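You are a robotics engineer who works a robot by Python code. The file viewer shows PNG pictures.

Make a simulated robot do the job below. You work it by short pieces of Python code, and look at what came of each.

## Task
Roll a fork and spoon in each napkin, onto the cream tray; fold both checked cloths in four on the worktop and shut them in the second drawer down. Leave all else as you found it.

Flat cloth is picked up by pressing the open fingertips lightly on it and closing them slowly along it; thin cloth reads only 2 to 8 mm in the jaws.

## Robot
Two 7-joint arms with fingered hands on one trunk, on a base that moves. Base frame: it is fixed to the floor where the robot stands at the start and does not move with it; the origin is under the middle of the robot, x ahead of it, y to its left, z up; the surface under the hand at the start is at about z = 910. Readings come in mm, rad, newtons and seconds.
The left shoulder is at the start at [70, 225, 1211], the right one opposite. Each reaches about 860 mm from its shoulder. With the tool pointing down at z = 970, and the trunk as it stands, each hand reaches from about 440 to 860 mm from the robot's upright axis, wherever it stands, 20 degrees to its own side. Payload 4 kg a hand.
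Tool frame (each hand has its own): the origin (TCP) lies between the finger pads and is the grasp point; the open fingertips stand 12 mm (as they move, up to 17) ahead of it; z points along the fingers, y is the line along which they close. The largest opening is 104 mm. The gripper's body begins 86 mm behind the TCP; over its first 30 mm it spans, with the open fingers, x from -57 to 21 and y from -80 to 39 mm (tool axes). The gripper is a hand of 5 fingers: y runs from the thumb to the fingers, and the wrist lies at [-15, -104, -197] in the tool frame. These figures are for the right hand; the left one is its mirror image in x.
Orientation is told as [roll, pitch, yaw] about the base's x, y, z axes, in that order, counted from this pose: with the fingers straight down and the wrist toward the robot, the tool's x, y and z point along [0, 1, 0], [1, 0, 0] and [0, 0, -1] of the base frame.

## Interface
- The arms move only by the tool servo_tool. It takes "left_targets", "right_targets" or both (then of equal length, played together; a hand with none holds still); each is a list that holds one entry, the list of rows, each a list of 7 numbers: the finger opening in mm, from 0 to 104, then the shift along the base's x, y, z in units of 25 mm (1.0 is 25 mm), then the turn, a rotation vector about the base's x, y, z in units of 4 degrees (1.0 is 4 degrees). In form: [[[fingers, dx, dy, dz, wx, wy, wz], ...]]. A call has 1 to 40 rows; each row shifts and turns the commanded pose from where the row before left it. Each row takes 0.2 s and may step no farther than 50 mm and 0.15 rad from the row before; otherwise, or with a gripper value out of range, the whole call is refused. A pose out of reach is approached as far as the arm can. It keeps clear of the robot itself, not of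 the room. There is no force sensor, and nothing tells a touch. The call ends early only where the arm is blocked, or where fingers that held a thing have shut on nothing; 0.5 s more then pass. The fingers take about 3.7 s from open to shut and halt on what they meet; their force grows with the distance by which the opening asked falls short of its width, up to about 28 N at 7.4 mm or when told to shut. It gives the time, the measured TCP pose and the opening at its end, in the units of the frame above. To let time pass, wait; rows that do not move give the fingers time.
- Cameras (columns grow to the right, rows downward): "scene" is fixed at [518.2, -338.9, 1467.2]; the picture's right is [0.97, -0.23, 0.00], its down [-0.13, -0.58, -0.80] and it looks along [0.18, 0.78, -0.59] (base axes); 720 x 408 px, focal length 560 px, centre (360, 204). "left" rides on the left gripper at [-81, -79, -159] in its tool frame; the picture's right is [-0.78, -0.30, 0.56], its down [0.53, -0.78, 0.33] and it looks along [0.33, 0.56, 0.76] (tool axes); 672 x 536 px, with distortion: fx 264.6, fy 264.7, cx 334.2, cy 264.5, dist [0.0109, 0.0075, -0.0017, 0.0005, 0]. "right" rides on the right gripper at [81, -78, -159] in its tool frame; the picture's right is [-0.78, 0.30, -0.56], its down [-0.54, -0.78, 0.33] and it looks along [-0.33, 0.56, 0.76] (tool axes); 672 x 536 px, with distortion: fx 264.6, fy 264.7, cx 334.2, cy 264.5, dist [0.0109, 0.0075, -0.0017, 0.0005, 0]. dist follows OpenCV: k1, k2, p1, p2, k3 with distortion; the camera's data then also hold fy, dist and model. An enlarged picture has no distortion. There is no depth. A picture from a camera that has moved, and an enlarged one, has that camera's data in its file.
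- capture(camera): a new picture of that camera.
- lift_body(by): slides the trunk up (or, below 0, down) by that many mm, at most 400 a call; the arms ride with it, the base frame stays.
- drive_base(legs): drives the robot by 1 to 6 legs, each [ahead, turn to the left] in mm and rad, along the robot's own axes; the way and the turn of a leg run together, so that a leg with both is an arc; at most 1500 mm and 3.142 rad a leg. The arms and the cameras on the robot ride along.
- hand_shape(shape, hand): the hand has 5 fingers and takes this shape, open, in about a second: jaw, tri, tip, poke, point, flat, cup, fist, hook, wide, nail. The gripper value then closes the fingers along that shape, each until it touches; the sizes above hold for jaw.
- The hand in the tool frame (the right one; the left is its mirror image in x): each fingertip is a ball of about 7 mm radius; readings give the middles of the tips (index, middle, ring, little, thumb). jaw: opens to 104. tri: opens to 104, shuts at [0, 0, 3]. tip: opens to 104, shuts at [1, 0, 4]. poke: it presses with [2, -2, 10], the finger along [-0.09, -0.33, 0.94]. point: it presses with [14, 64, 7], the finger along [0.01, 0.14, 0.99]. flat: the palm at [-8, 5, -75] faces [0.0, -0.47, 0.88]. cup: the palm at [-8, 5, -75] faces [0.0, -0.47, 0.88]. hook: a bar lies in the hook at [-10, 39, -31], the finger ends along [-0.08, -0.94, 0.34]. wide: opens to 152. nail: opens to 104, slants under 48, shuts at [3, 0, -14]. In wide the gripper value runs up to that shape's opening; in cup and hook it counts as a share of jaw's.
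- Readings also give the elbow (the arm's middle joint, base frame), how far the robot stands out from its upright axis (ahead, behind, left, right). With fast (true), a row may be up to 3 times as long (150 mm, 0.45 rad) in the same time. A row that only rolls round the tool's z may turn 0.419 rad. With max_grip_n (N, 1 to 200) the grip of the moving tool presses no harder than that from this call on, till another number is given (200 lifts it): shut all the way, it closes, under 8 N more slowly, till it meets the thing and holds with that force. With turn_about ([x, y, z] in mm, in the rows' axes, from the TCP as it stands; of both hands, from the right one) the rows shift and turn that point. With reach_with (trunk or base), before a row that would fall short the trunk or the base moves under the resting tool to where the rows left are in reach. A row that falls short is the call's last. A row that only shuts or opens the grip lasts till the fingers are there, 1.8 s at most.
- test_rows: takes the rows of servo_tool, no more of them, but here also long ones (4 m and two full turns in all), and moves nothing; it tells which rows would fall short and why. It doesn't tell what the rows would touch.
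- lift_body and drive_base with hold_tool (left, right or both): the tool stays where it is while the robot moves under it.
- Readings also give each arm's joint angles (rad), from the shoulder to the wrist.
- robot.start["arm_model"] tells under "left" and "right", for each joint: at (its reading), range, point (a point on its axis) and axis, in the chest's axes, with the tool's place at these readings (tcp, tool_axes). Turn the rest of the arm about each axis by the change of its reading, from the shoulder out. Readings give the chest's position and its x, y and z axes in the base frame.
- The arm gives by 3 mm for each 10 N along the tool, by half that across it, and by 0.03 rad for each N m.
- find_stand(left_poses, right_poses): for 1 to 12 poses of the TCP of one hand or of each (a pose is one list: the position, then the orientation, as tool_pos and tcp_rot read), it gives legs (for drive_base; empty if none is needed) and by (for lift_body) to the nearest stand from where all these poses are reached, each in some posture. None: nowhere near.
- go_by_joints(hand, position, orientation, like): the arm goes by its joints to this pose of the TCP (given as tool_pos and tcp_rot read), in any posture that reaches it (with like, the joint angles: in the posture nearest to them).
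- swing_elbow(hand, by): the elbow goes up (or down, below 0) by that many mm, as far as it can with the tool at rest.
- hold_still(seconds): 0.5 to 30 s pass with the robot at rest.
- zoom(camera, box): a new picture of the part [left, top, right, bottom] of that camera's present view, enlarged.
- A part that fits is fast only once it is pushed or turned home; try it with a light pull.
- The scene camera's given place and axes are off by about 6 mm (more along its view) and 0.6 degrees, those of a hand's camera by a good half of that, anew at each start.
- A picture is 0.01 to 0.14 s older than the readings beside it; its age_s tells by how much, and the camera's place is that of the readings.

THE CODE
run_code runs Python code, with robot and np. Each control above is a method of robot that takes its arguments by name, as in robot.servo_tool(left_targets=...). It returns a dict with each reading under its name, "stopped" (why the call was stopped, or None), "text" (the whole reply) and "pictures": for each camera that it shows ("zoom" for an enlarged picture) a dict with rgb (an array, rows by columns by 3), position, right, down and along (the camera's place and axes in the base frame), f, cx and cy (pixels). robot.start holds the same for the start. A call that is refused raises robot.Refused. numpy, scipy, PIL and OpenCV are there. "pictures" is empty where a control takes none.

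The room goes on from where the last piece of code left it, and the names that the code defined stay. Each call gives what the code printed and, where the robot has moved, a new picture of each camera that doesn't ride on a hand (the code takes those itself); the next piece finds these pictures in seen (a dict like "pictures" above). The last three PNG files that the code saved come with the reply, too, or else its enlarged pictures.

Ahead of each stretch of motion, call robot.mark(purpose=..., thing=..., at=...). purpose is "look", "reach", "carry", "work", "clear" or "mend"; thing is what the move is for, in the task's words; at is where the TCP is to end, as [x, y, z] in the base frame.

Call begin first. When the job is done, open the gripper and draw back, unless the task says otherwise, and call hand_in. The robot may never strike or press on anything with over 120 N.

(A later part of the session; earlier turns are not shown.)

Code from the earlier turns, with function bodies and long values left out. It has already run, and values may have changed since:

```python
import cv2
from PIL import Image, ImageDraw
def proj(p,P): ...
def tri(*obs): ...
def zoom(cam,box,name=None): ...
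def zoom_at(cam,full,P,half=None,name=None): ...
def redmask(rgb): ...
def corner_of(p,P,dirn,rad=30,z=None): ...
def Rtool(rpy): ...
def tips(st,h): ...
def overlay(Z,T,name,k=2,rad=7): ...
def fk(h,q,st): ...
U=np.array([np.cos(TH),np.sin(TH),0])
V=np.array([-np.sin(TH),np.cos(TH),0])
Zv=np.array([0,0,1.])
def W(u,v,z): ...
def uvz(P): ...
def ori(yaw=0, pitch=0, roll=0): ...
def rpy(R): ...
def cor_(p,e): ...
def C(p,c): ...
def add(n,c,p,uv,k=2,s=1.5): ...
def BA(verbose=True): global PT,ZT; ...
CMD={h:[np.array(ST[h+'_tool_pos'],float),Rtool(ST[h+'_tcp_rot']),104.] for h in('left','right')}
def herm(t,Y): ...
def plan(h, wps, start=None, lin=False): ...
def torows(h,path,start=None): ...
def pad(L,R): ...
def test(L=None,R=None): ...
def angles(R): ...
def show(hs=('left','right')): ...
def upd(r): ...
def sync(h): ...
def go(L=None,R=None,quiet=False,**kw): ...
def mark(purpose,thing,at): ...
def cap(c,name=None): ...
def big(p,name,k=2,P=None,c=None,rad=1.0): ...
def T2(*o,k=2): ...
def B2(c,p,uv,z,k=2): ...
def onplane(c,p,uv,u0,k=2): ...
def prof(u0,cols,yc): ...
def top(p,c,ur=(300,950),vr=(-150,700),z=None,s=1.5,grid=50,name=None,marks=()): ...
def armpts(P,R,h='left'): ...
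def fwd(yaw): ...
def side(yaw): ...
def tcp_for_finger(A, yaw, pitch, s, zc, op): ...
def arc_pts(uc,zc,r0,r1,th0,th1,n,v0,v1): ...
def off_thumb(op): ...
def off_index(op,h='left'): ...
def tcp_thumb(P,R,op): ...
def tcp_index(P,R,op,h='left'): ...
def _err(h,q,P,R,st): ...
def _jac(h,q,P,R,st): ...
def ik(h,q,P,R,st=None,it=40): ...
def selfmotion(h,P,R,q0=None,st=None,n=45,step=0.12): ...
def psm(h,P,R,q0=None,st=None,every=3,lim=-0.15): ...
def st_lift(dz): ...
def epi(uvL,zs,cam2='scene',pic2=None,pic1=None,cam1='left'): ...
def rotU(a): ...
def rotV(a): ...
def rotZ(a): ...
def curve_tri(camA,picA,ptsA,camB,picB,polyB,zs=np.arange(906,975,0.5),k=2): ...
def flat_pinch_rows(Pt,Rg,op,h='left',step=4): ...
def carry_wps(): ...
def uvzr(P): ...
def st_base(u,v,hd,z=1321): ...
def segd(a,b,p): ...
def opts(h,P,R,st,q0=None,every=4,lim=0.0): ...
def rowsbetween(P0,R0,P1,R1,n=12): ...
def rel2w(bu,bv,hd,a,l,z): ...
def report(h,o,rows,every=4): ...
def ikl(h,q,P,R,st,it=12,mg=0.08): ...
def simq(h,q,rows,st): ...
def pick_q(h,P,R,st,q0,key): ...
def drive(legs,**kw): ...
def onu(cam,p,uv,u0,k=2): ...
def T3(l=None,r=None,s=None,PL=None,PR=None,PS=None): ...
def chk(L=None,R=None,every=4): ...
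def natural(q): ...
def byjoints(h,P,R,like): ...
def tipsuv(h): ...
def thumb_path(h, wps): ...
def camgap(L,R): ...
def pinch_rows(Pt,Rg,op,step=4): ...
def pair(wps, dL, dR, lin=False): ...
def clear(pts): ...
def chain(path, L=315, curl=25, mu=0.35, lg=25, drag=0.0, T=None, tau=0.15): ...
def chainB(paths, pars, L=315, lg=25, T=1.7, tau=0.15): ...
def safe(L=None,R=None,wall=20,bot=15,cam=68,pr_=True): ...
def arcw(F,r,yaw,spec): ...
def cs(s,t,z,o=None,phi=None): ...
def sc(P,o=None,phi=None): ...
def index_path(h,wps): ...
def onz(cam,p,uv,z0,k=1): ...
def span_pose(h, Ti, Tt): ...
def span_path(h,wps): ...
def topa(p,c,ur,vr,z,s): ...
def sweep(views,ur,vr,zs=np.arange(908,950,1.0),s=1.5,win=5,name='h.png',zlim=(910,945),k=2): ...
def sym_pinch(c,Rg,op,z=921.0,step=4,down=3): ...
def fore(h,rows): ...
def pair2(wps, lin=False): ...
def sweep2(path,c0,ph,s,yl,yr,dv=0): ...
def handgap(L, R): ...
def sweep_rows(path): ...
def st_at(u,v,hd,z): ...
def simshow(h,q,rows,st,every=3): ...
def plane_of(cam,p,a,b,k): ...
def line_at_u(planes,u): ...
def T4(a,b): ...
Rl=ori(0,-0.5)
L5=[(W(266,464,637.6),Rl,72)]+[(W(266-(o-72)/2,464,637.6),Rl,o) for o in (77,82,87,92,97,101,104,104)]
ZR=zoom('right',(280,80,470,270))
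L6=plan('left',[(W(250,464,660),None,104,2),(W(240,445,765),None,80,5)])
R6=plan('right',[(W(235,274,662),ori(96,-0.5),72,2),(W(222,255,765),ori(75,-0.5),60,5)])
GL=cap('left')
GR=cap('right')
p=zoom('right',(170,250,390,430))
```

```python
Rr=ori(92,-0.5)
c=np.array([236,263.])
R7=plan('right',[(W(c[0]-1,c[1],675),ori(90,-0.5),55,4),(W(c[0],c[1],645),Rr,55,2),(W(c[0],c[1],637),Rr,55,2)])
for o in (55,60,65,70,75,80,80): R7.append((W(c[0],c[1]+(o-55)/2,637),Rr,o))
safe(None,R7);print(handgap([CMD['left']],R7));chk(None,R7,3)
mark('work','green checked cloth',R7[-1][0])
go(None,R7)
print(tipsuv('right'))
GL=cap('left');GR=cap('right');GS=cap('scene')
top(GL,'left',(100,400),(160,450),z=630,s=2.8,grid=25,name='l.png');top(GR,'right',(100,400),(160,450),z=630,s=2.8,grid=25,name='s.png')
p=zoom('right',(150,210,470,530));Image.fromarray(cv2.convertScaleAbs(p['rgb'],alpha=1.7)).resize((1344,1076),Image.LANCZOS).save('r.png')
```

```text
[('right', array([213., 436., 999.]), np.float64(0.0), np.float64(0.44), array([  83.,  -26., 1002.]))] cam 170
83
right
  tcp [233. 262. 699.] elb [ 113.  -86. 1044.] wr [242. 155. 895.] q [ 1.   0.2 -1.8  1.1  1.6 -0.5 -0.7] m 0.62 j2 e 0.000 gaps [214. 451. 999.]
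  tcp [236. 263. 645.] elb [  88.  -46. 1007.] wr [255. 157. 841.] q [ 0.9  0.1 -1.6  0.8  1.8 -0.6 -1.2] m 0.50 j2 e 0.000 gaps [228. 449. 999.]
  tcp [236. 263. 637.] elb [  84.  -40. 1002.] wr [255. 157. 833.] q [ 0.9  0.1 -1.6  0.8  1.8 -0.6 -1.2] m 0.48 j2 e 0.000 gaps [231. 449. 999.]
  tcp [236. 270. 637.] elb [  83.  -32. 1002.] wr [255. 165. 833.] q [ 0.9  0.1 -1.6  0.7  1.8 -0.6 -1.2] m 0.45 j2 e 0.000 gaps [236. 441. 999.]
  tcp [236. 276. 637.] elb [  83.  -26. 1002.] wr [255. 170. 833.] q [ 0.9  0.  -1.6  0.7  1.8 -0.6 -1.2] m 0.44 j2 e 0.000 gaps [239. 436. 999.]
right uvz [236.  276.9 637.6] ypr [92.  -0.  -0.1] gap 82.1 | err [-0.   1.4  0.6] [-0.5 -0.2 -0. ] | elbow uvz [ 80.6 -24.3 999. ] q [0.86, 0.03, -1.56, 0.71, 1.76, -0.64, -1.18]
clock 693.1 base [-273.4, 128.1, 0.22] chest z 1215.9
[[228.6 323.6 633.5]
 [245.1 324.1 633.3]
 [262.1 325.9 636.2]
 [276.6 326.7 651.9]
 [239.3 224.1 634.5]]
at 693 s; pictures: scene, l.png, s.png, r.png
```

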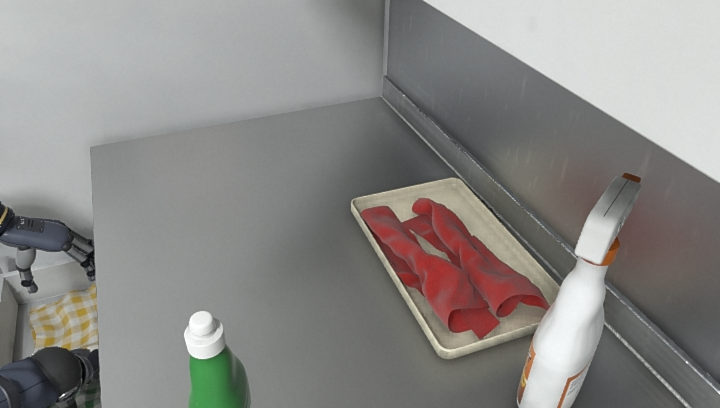

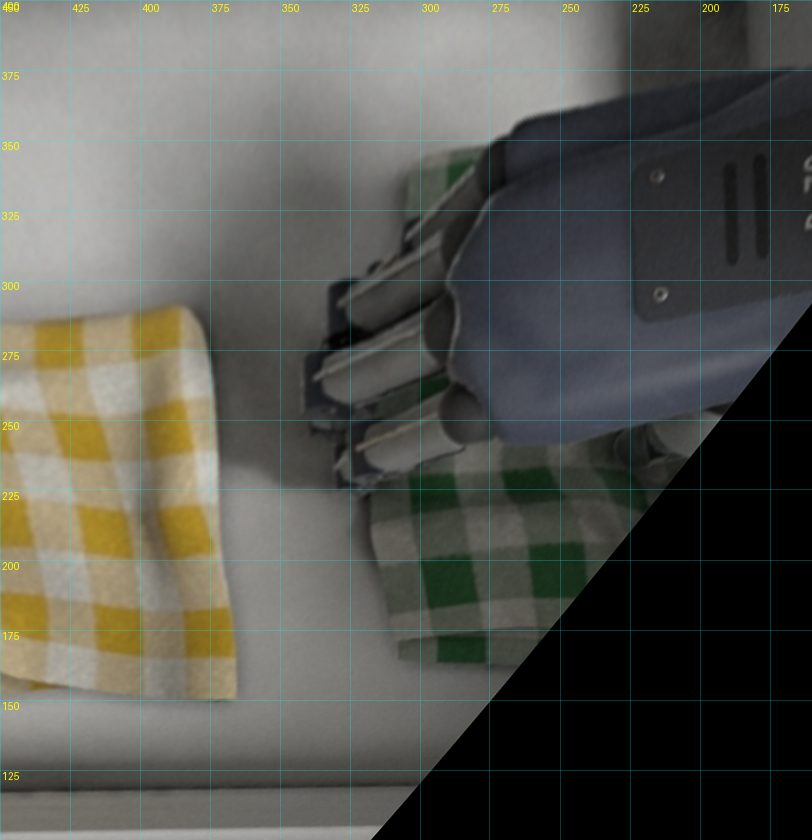

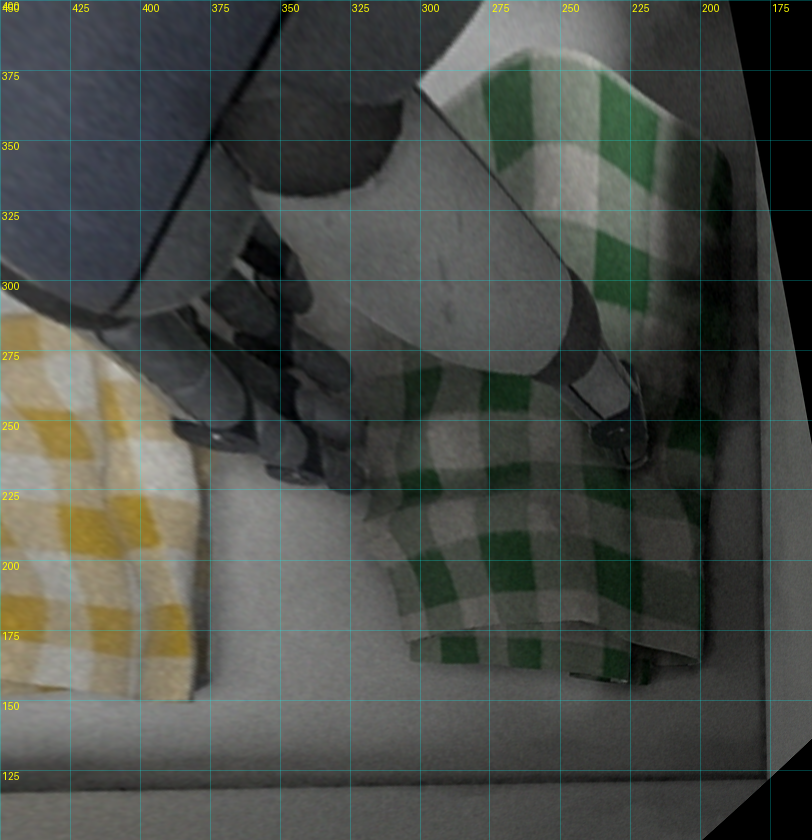

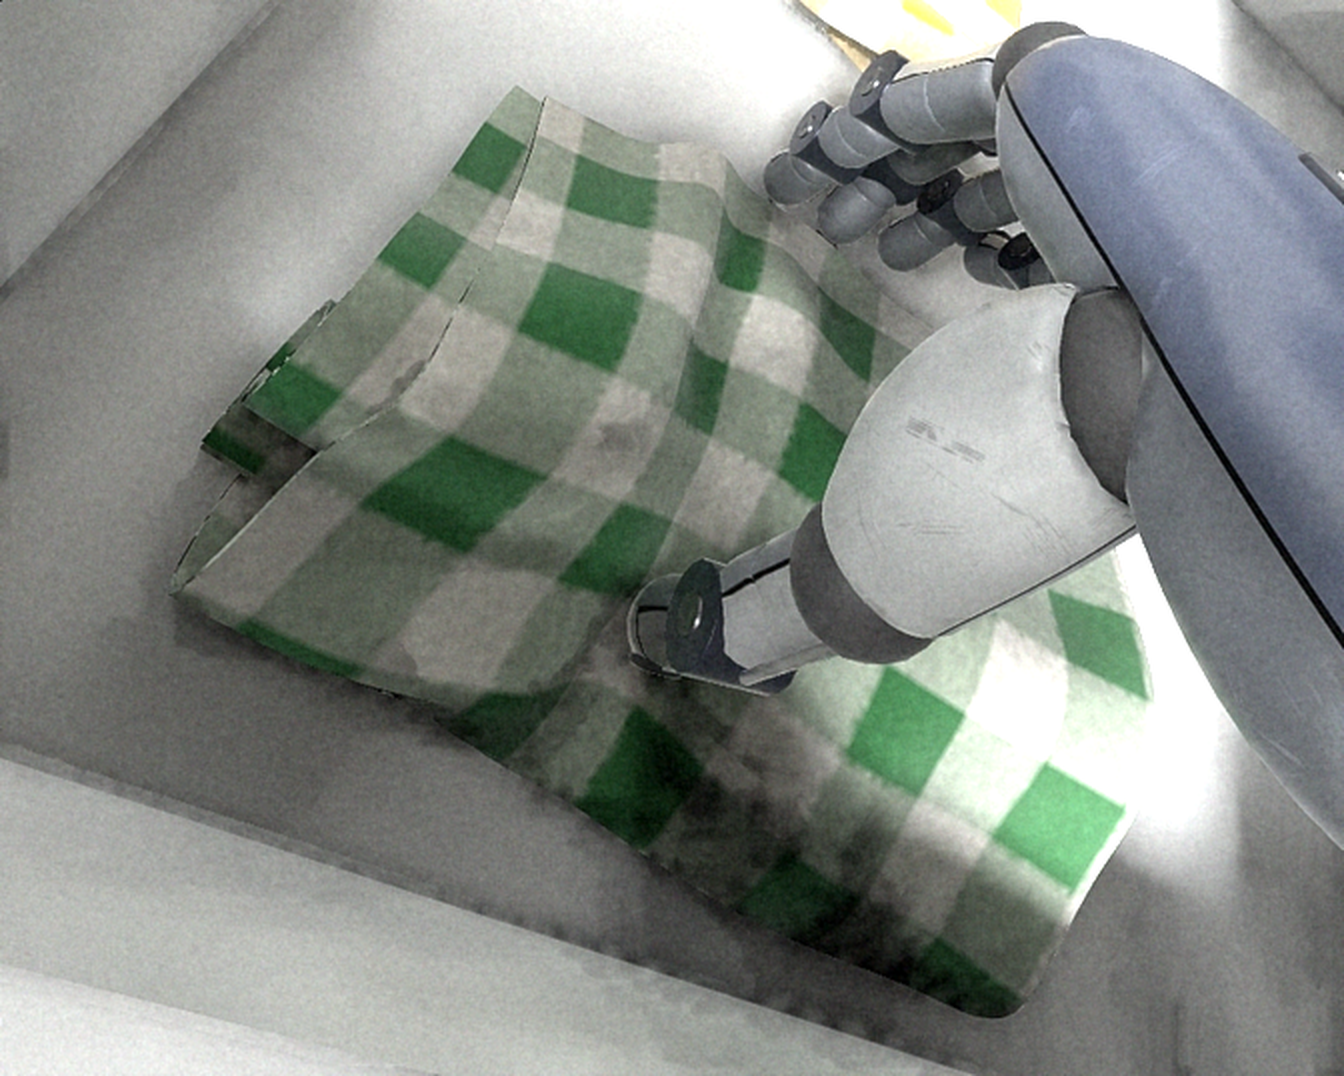

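```python
def zz(cam,box,name,a=1.6):
    p=zoom(cam,box);Image.fromarray(cv2.convertScaleAbs(p['rgb'],alpha=a)).resize((1344,1076),Image.LANCZOS).save(name);return p
Z1=zz('right',(150,270,260,400),'r.png',2.2)
Z2=zz('right',(220,210,360,320),'s.png',1.6)
Z3=zz('left',(490,250,672,400),'l.png',2.0)
```

```text
at 693 s; pictures: r.png, s.png, l.png
```

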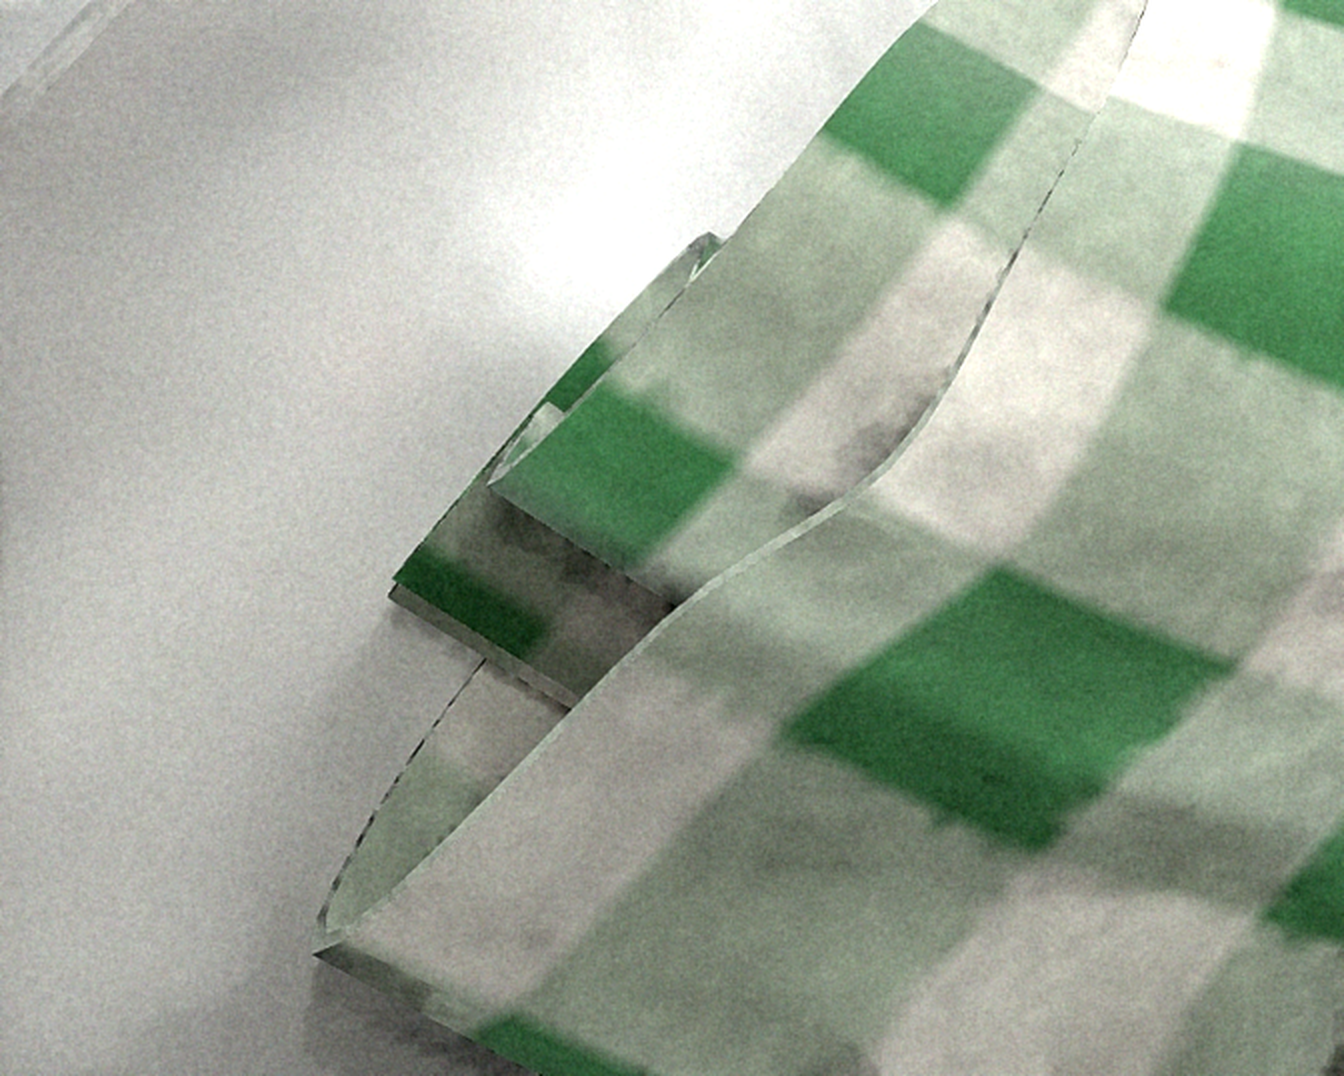

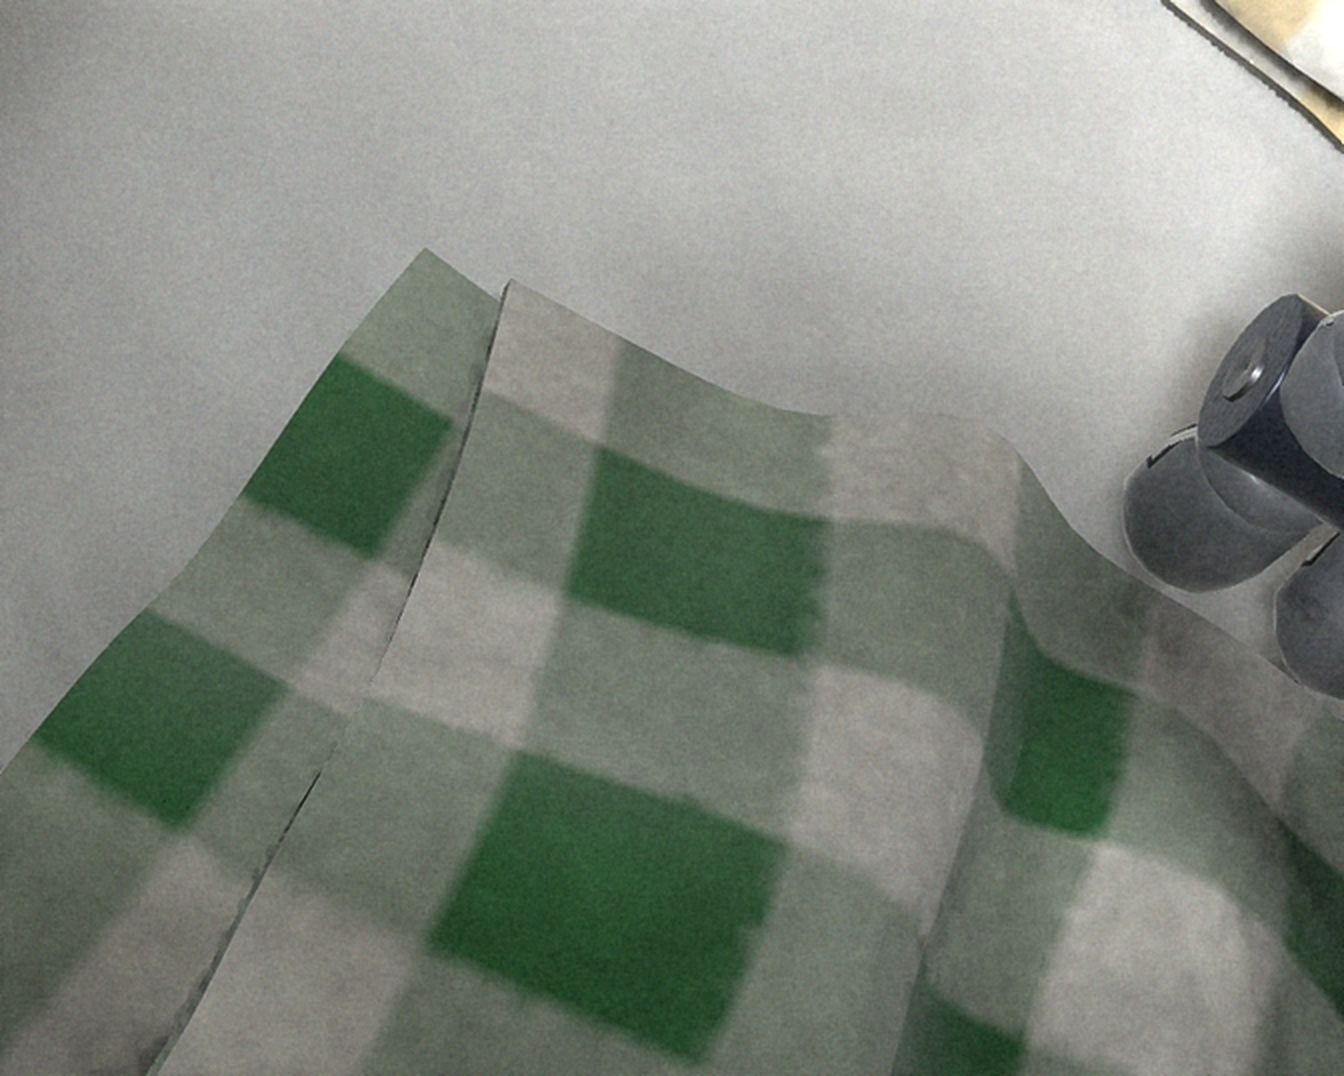

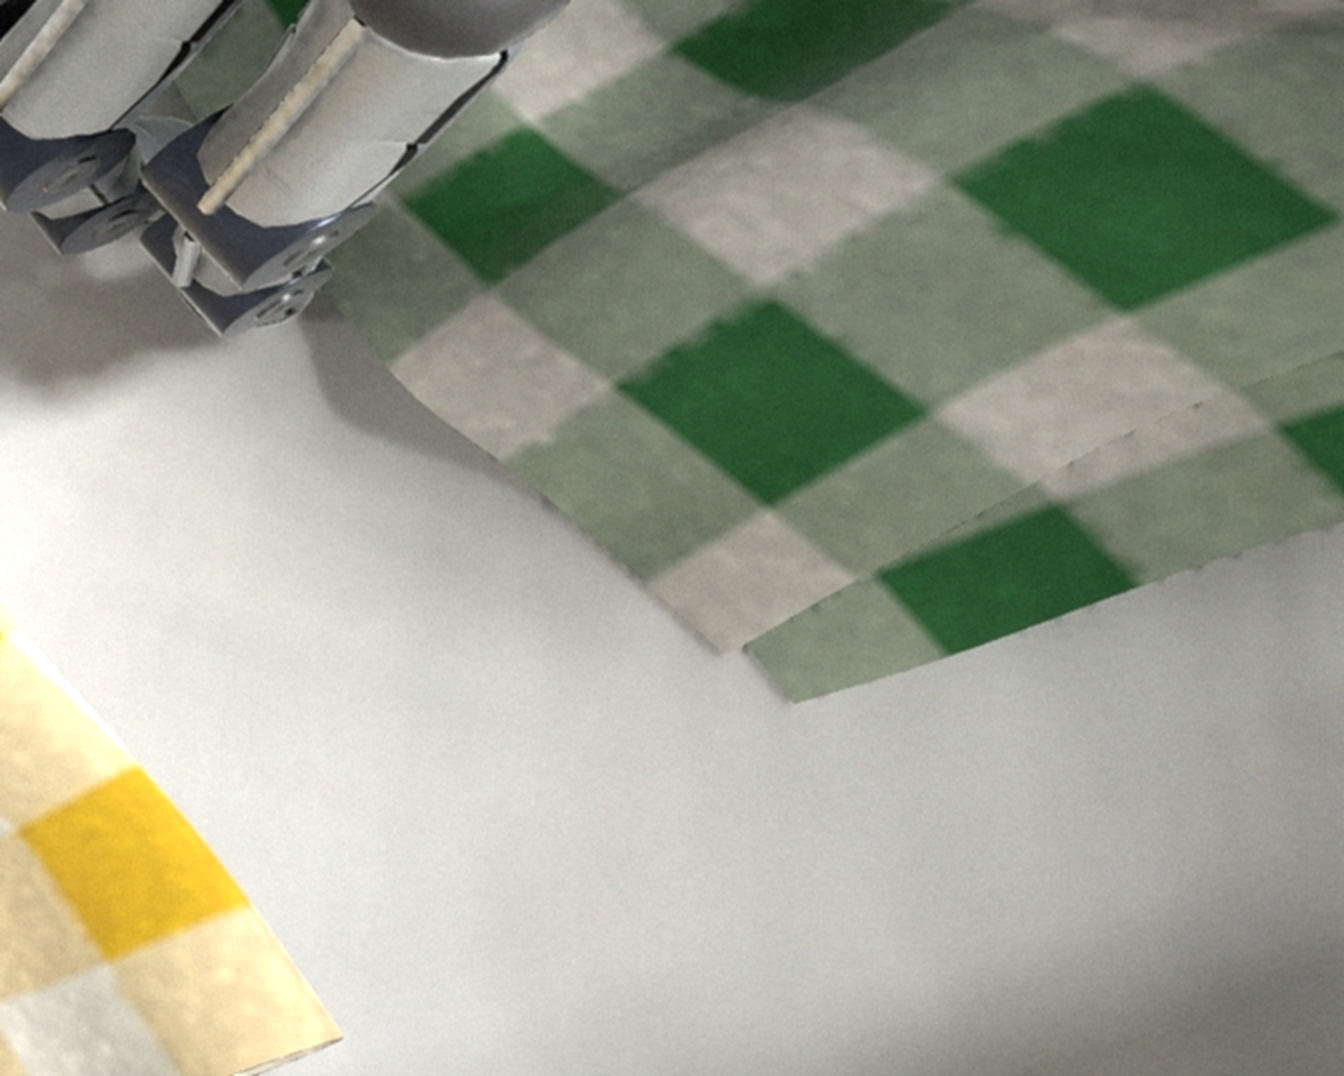

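```python
R8=plan('right',[(W(236,276,660),None,80,2),(W(236,270,715),ori(88,-0.5),70,3)])
L8=plan('left',[(W(185,415,785),None,60,3),(W(118,385,785),ori(0,-3),45,4)])
safe(L8,R8);print(handgap(L8,R8));chk(L8,R8,2)
mark('look','green checked cloth',W(118,385,785))
go(L8,R8)
GL=cap('left');GR=cap('right');GS=cap('scene')
big(GL,'l.png',2);big(GR,'r.png',2)
q=proj(C(GL,'left'),np.array([W(160,200,624),W(160,320,624),W(200,260,660)]));print(q)
```

```text
[('left', array([548.,  53., 999.]), np.float64(0.0), np.float64(0.3), array([-275.,  527.,  923.])), ('right', array([215., 436., 999.]), np.float64(0.0), np.float64(0.46), array([ 113.,  -84., 1044.]))] cam 167
64
left
  tcp [207. 427. 780.] elb [-190.  537.  921.] wr [101. 442. 976.] q [ 0.1  0.5 -0.3  1.9  0.3 -1.2  0.4] m 0.58 j4 e 0.000 gaps [550.  53. 999.]
  tcp [165. 405. 785.] elb [-226.  534.  919.] wr [ 57. 421. 981.] q [-0.1  0.5 -0.3  2.1  0.2 -1.2  0.4] m 0.43 j4 e 0.000 gaps [558.  56. 999.]
  tcp [125. 388. 785.] elb [-267.  529.  922.] wr [ 12. 403. 977.] q [-0.2  0.5 -0.3  2.2  0.1 -1.2  0.5] m 0.31 j4 e 0.000 gaps [574.  61. 999.]
  tcp [118. 385. 785.] elb [-275.  527.  923.] wr [  3. 400. 976.] q [-0.2  0.5 -0.3  2.2  0.  -1.2  0.5] m 0.30 j4 e 0.000 gaps [578.  63. 999.]
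right
  tcp [236. 276. 660.] elb [  90.  -44. 1009.] wr [255. 170. 856.] q [ 0.9  0.1 -1.6  0.8  1.7 -0.6 -1.1] m 0.49 j2 e 0.000 gaps [231. 436. 999.]
  tcp [236. 272. 704.] elb [ 109.  -76. 1036.] wr [249. 165. 900.] q [ 1.   0.2 -1.7  1.1  1.6 -0.6 -0.8] m 0.59 j2 e 0.000 gaps [217. 441. 999.]
  tcp [236. 270. 715.] elb [ 113.  -84. 1044.] wr [247. 163. 911.] q [ 1.   0.2 -1.7  1.1  1.6 -0.6 -0.7] m 0.62 j2 e 0.000 gaps [215. 443. 999.]
left uvz [117.6 384.9 784.1] ypr [ 0.1 -2.9 -0.1] gap 45.1 | err [-0.4 -0.1 -0.9] [-0.1  0.1  0.1] | elbow uvz [-275.3  525.6  922. ] q [-0.24, 0.47, -0.33, 2.22, 0.05, -1.18, 0.48]
right uvz [235.9 270.5 713.9] ypr [88.  -0.4 -0.2] gap 68.5 | err [-0.1  0.5 -1.1] [-0.1 -0.2  0. ] | elbow uvz [ 116.6  -82.3 1048. ] q [1.04, 0.21, -1.72, 1.14, 1.61, -0.56, -0.69]
clock 695.0 base [-273.4, 128.1, 0.22] chest z 1215.6
[[550.9 229.5]
 [442.5 287.7]
 [465.9 220.7]]
at 695 s; pictures: scene, l.png, r.png
```

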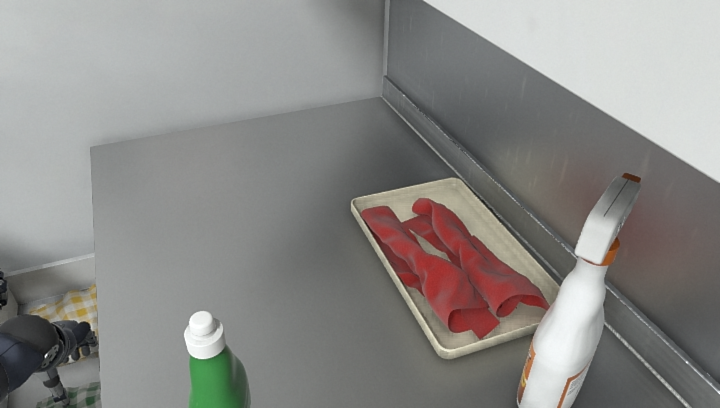

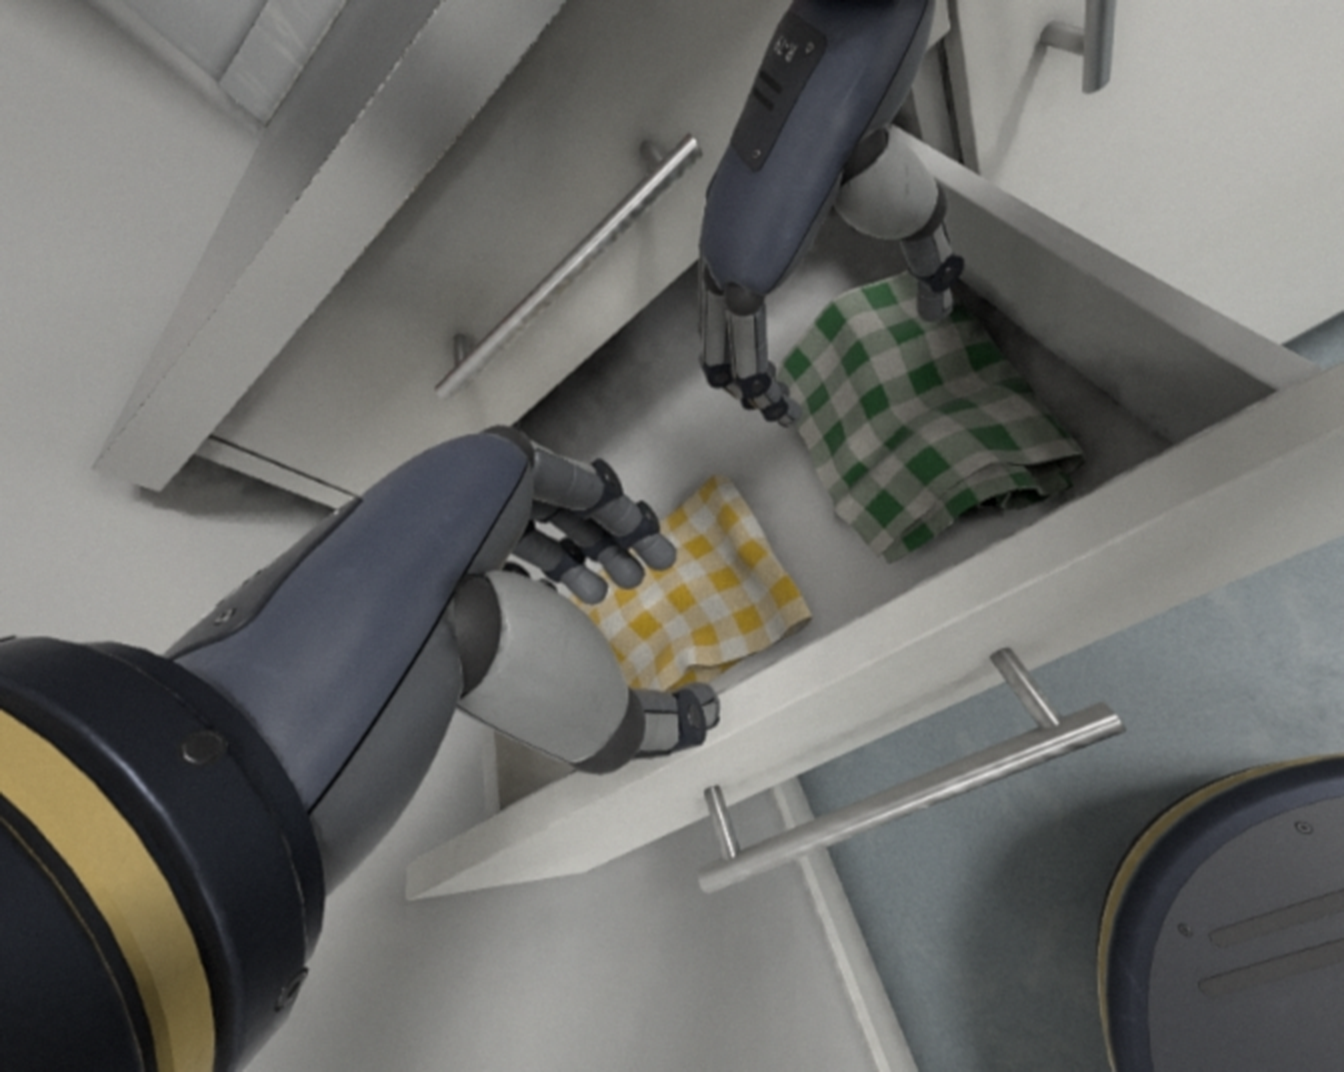

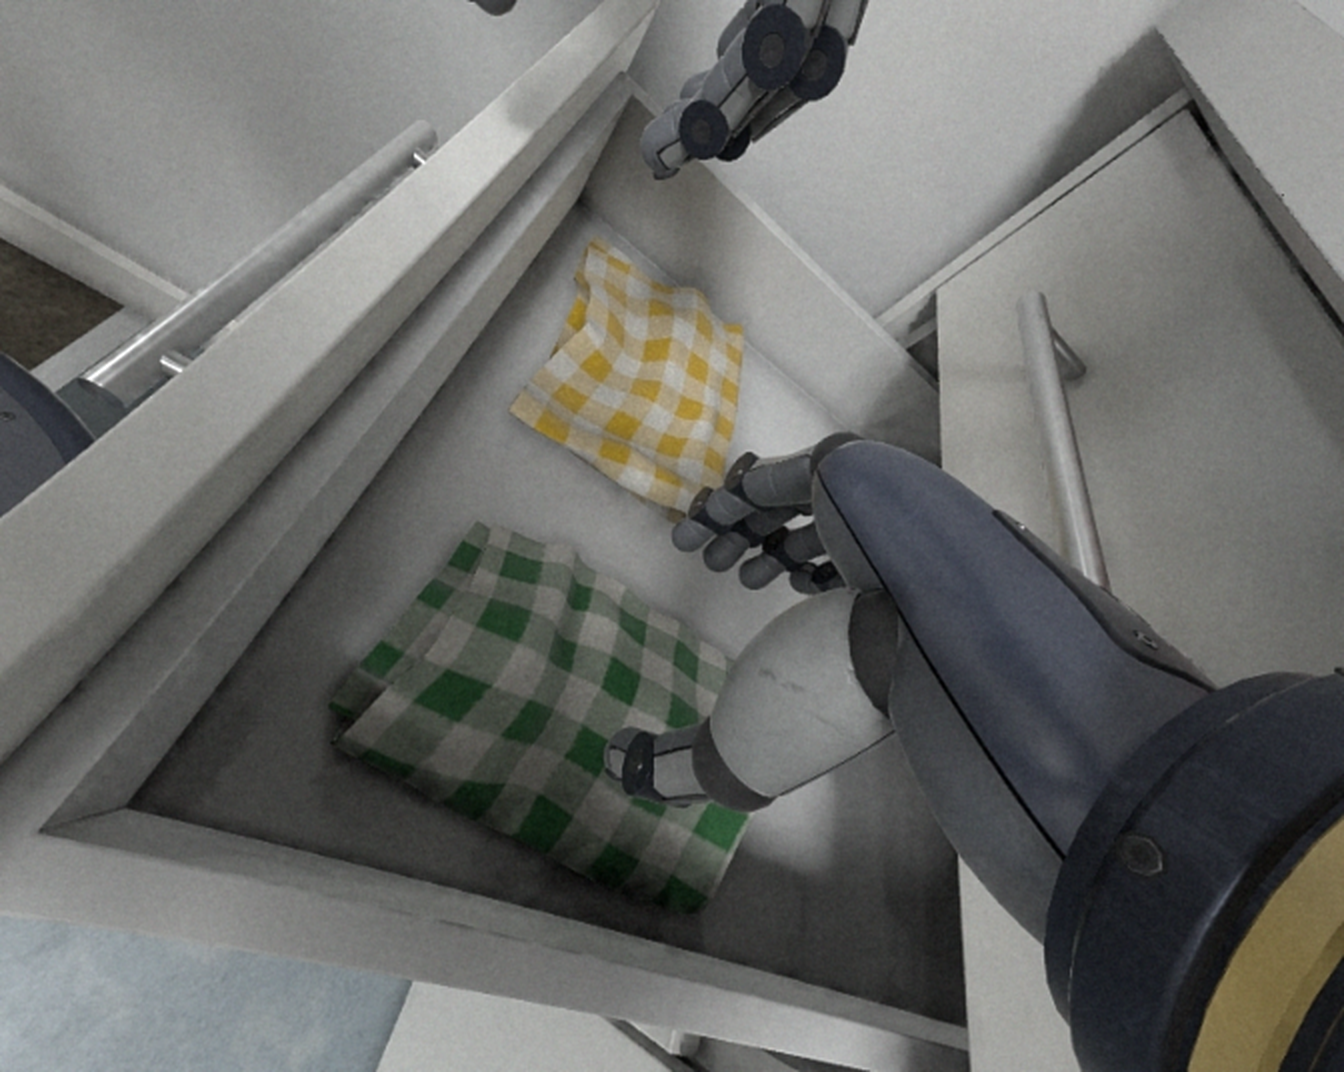

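```python
Z3=zz('left',(435,200,550,292),'l.png',2.2)
Z4=zz('left',(270,230,420,350),'s.png',1.2)
Z1=zz('right',(150,250,280,400),'r.png',2.0)
```

```text
at 695 s; pictures: l.png, s.png, r.png
```

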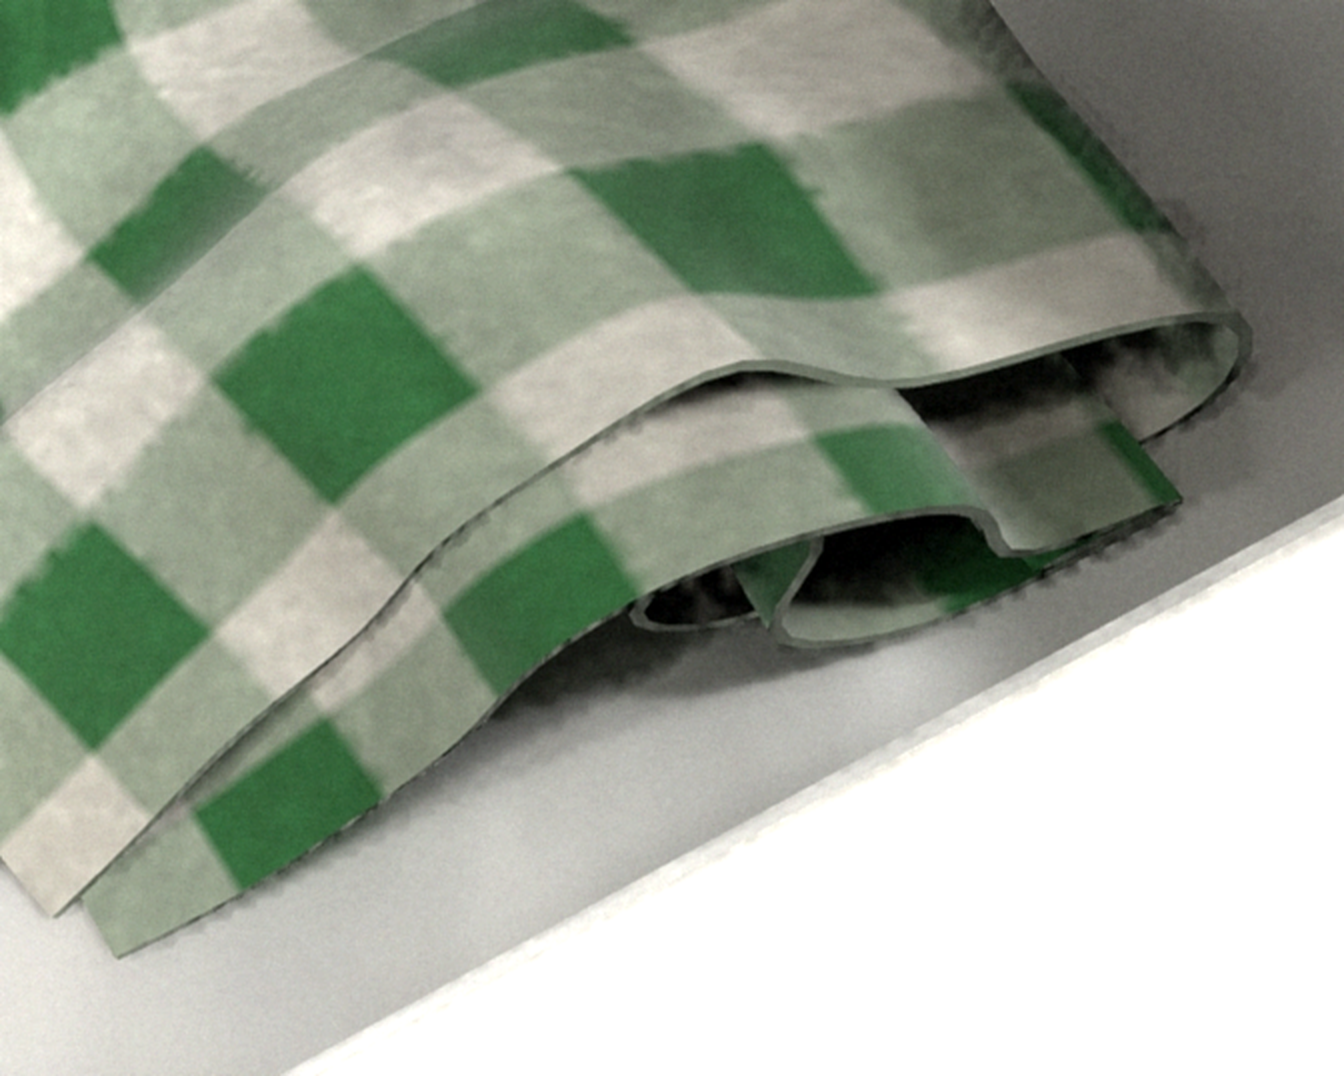

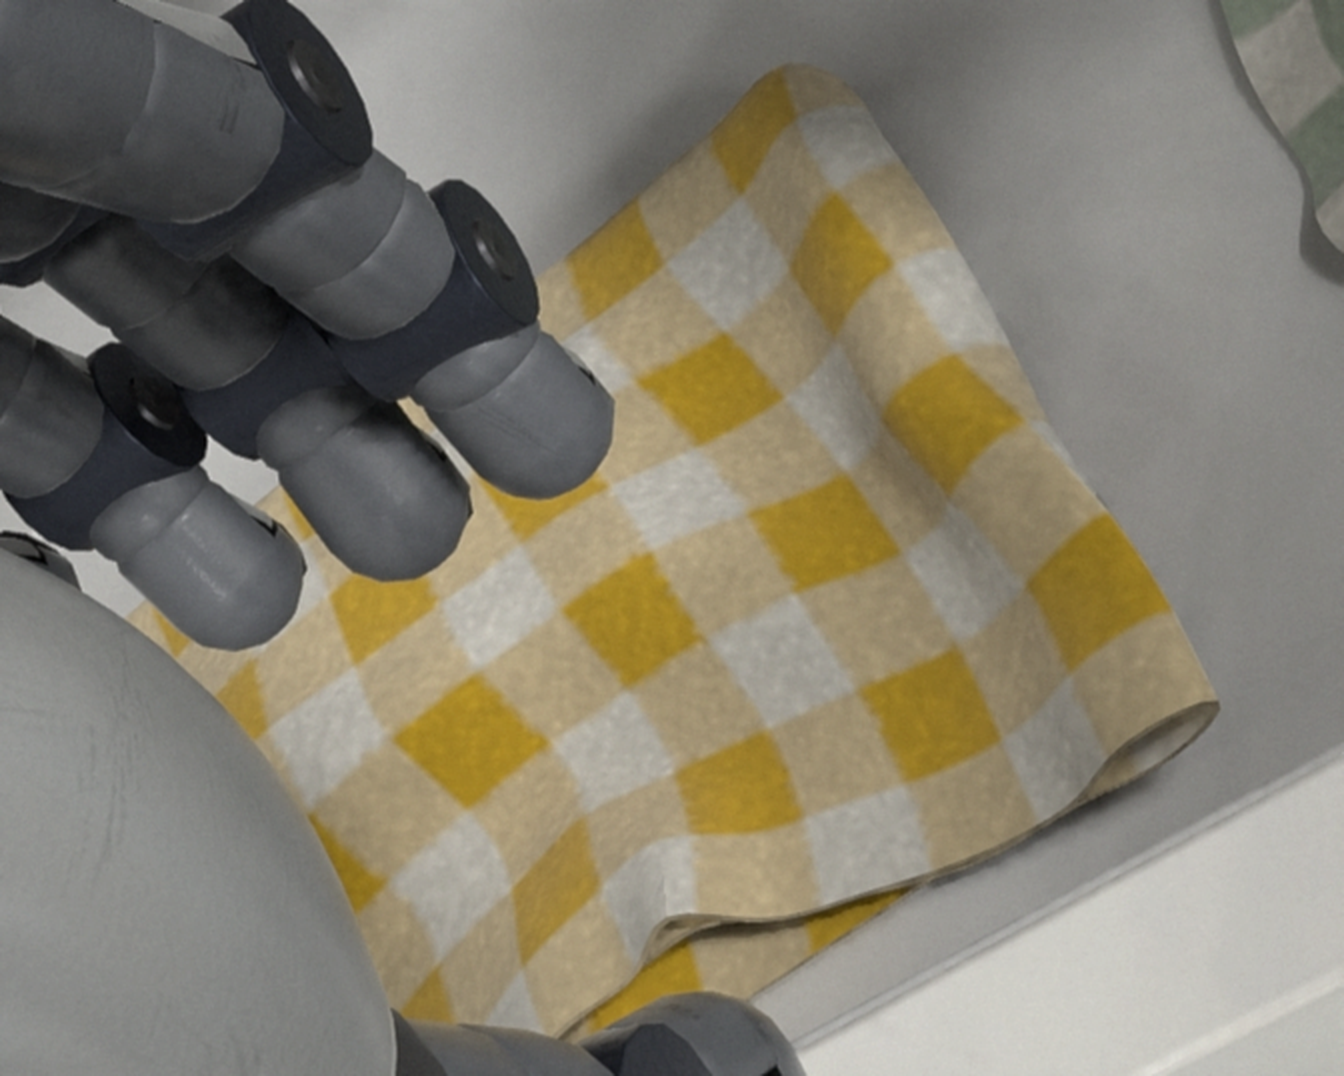

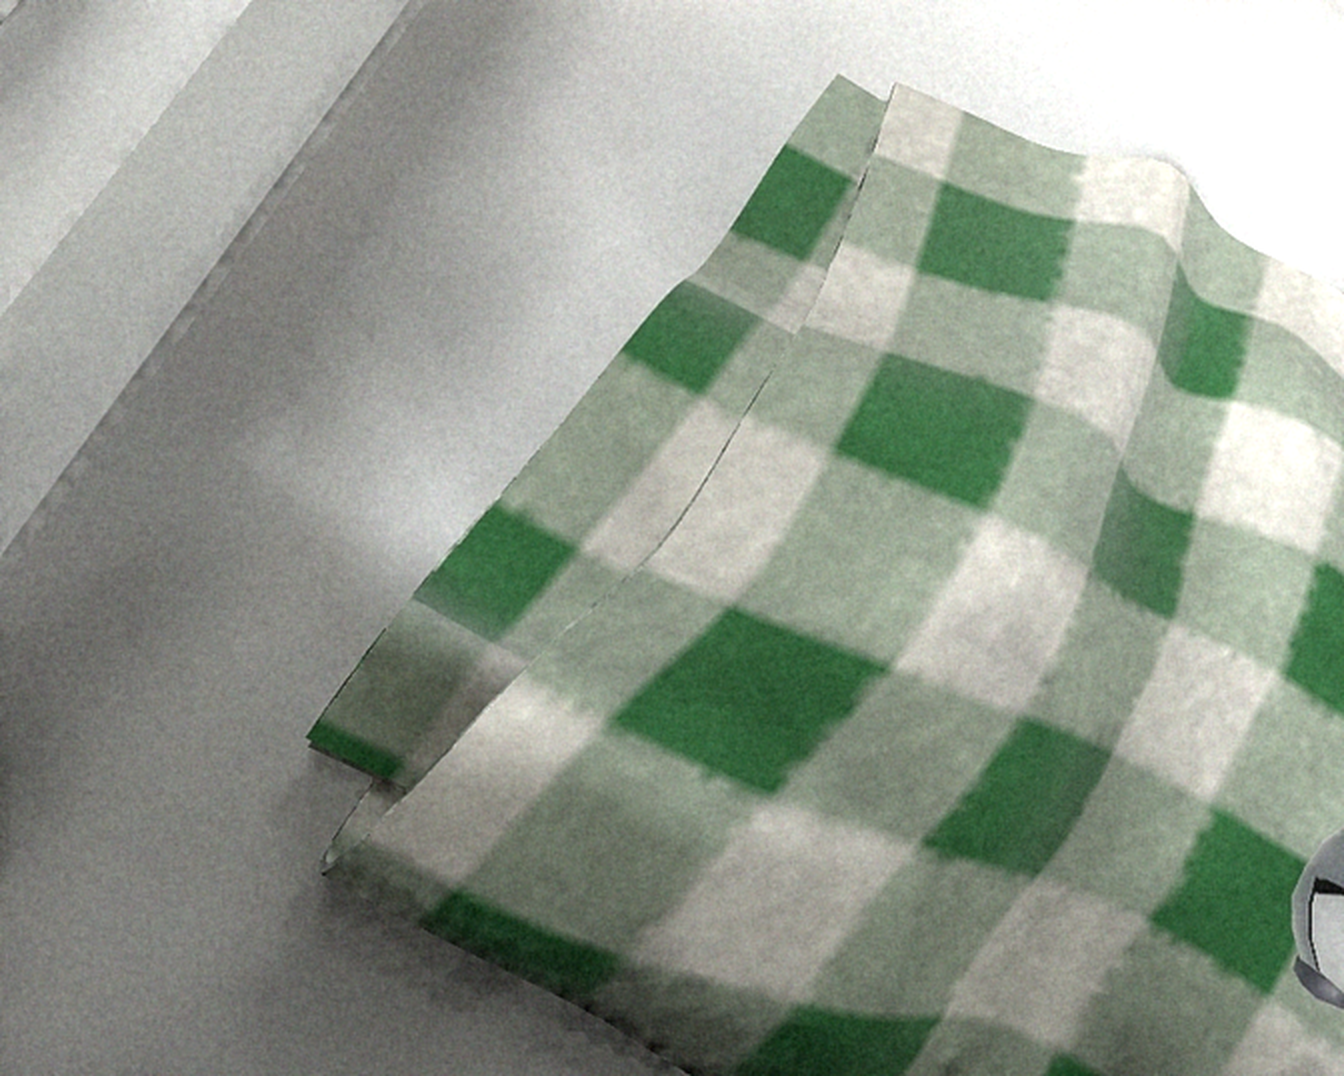

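```python
def side(p,c,u0,vr,zr,s,name,a=1.6,grid=10):
    q=C(p,c);Wd=int((vr[1]-vr[0])*s);H=int((zr[1]-zr[0])*s)
    Vv,Zz=np.meshgrid(vr[1]-(np.arange(Wd)+.5)/s,zr[1]-(np.arange(H)+.5)/s)
    uv=proj(q,u0*U+Vv[...,None]*V+Zz[...,None]*Zv)-.5;uv=np.nan_to_num(uv,nan=-10).astype(np.float32)
    I=Image.fromarray(cv2.convertScaleAbs(cv2.remap(p['rgb'],uv[...,0],uv[...,1],cv2.INTER_CUBIC),alpha=a));D=ImageDraw.Draw(I,'RGBA')
    for x in range(int(np.ceil(zr[0]/grid))*grid,int(zr[1])+1,grid):
        y=(zr[1]-x)*s;D.line([(0,y),(Wd,y)],fill=(0,255,255,50));D.text((2,y),str(x),fill=(255,255,0))
    for x in range(int(np.ceil(vr[0]/grid))*grid,int(vr[1])+1,grid):
        y=(vr[1]-x)*s;D.line([(y,0),(y,H)],fill=(0,255,255,50));D.text((y+2,2),str(x),fill=(255,255,0))
    I.save(name)
side(Z3,'left',160,(185,325),(605,680),9,'l.png',2.2)
side(GL,'left',237,(160,360),(690,850),5,'s.png',1.4)
top(GR,'right',(120,380),(160,400),z=632,s=4,grid=20,name='r.png')
print(tipsuv('right'))
def T5(a,b):
    X,e=tri((C(Z3,'left'),np.array(a)/2),(C(Z1,'right'),np.array(b)/2));return np.round(uvz(X),1),np.round(e,1)
for n,a,b in [('L2 corner',(120,957),(838,74)),('L1 corner',(55,915),(895,85)),('inner fold',(1180,497),(308,740)),('outer fold',(1250,335),(325,872)),('sq',(350,380),(935,428)),('sq',(725,220),(750,698)),('L2 sq',(545,600),(690,337))]: print(n,T5(a,b))
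```

```text
[[231.6 313.2 710. ]
 [247.5 314.  709.3]
 [265.3 313.  714.6]
 [279.6 313.6 726.7]
 [234.1 227.4 709.6]]
L2 corner (array([165. , 314.7, 624.9]), array([0.1, 0.1]))
L1 corner (array([172.3, 317.8, 624.6]), array([0.2, 0.2]))
inner fold (array([153.4, 218.2, 628.4]), array([0.2, 0.2]))
outer fold (array([161. , 207.3, 634.4]), array([0., 0.]))
sq (array([191.9, 267.9, 654. ]), array([0., 0.]))
sq (array([187.7, 234.6, 650.8]), array([0.2, 0.2]))
L2 sq (array([164.1, 266.1, 650.4]), array([0.2, 0.2]))
at 695 s; pictures: l.png, s.png, r.png
```

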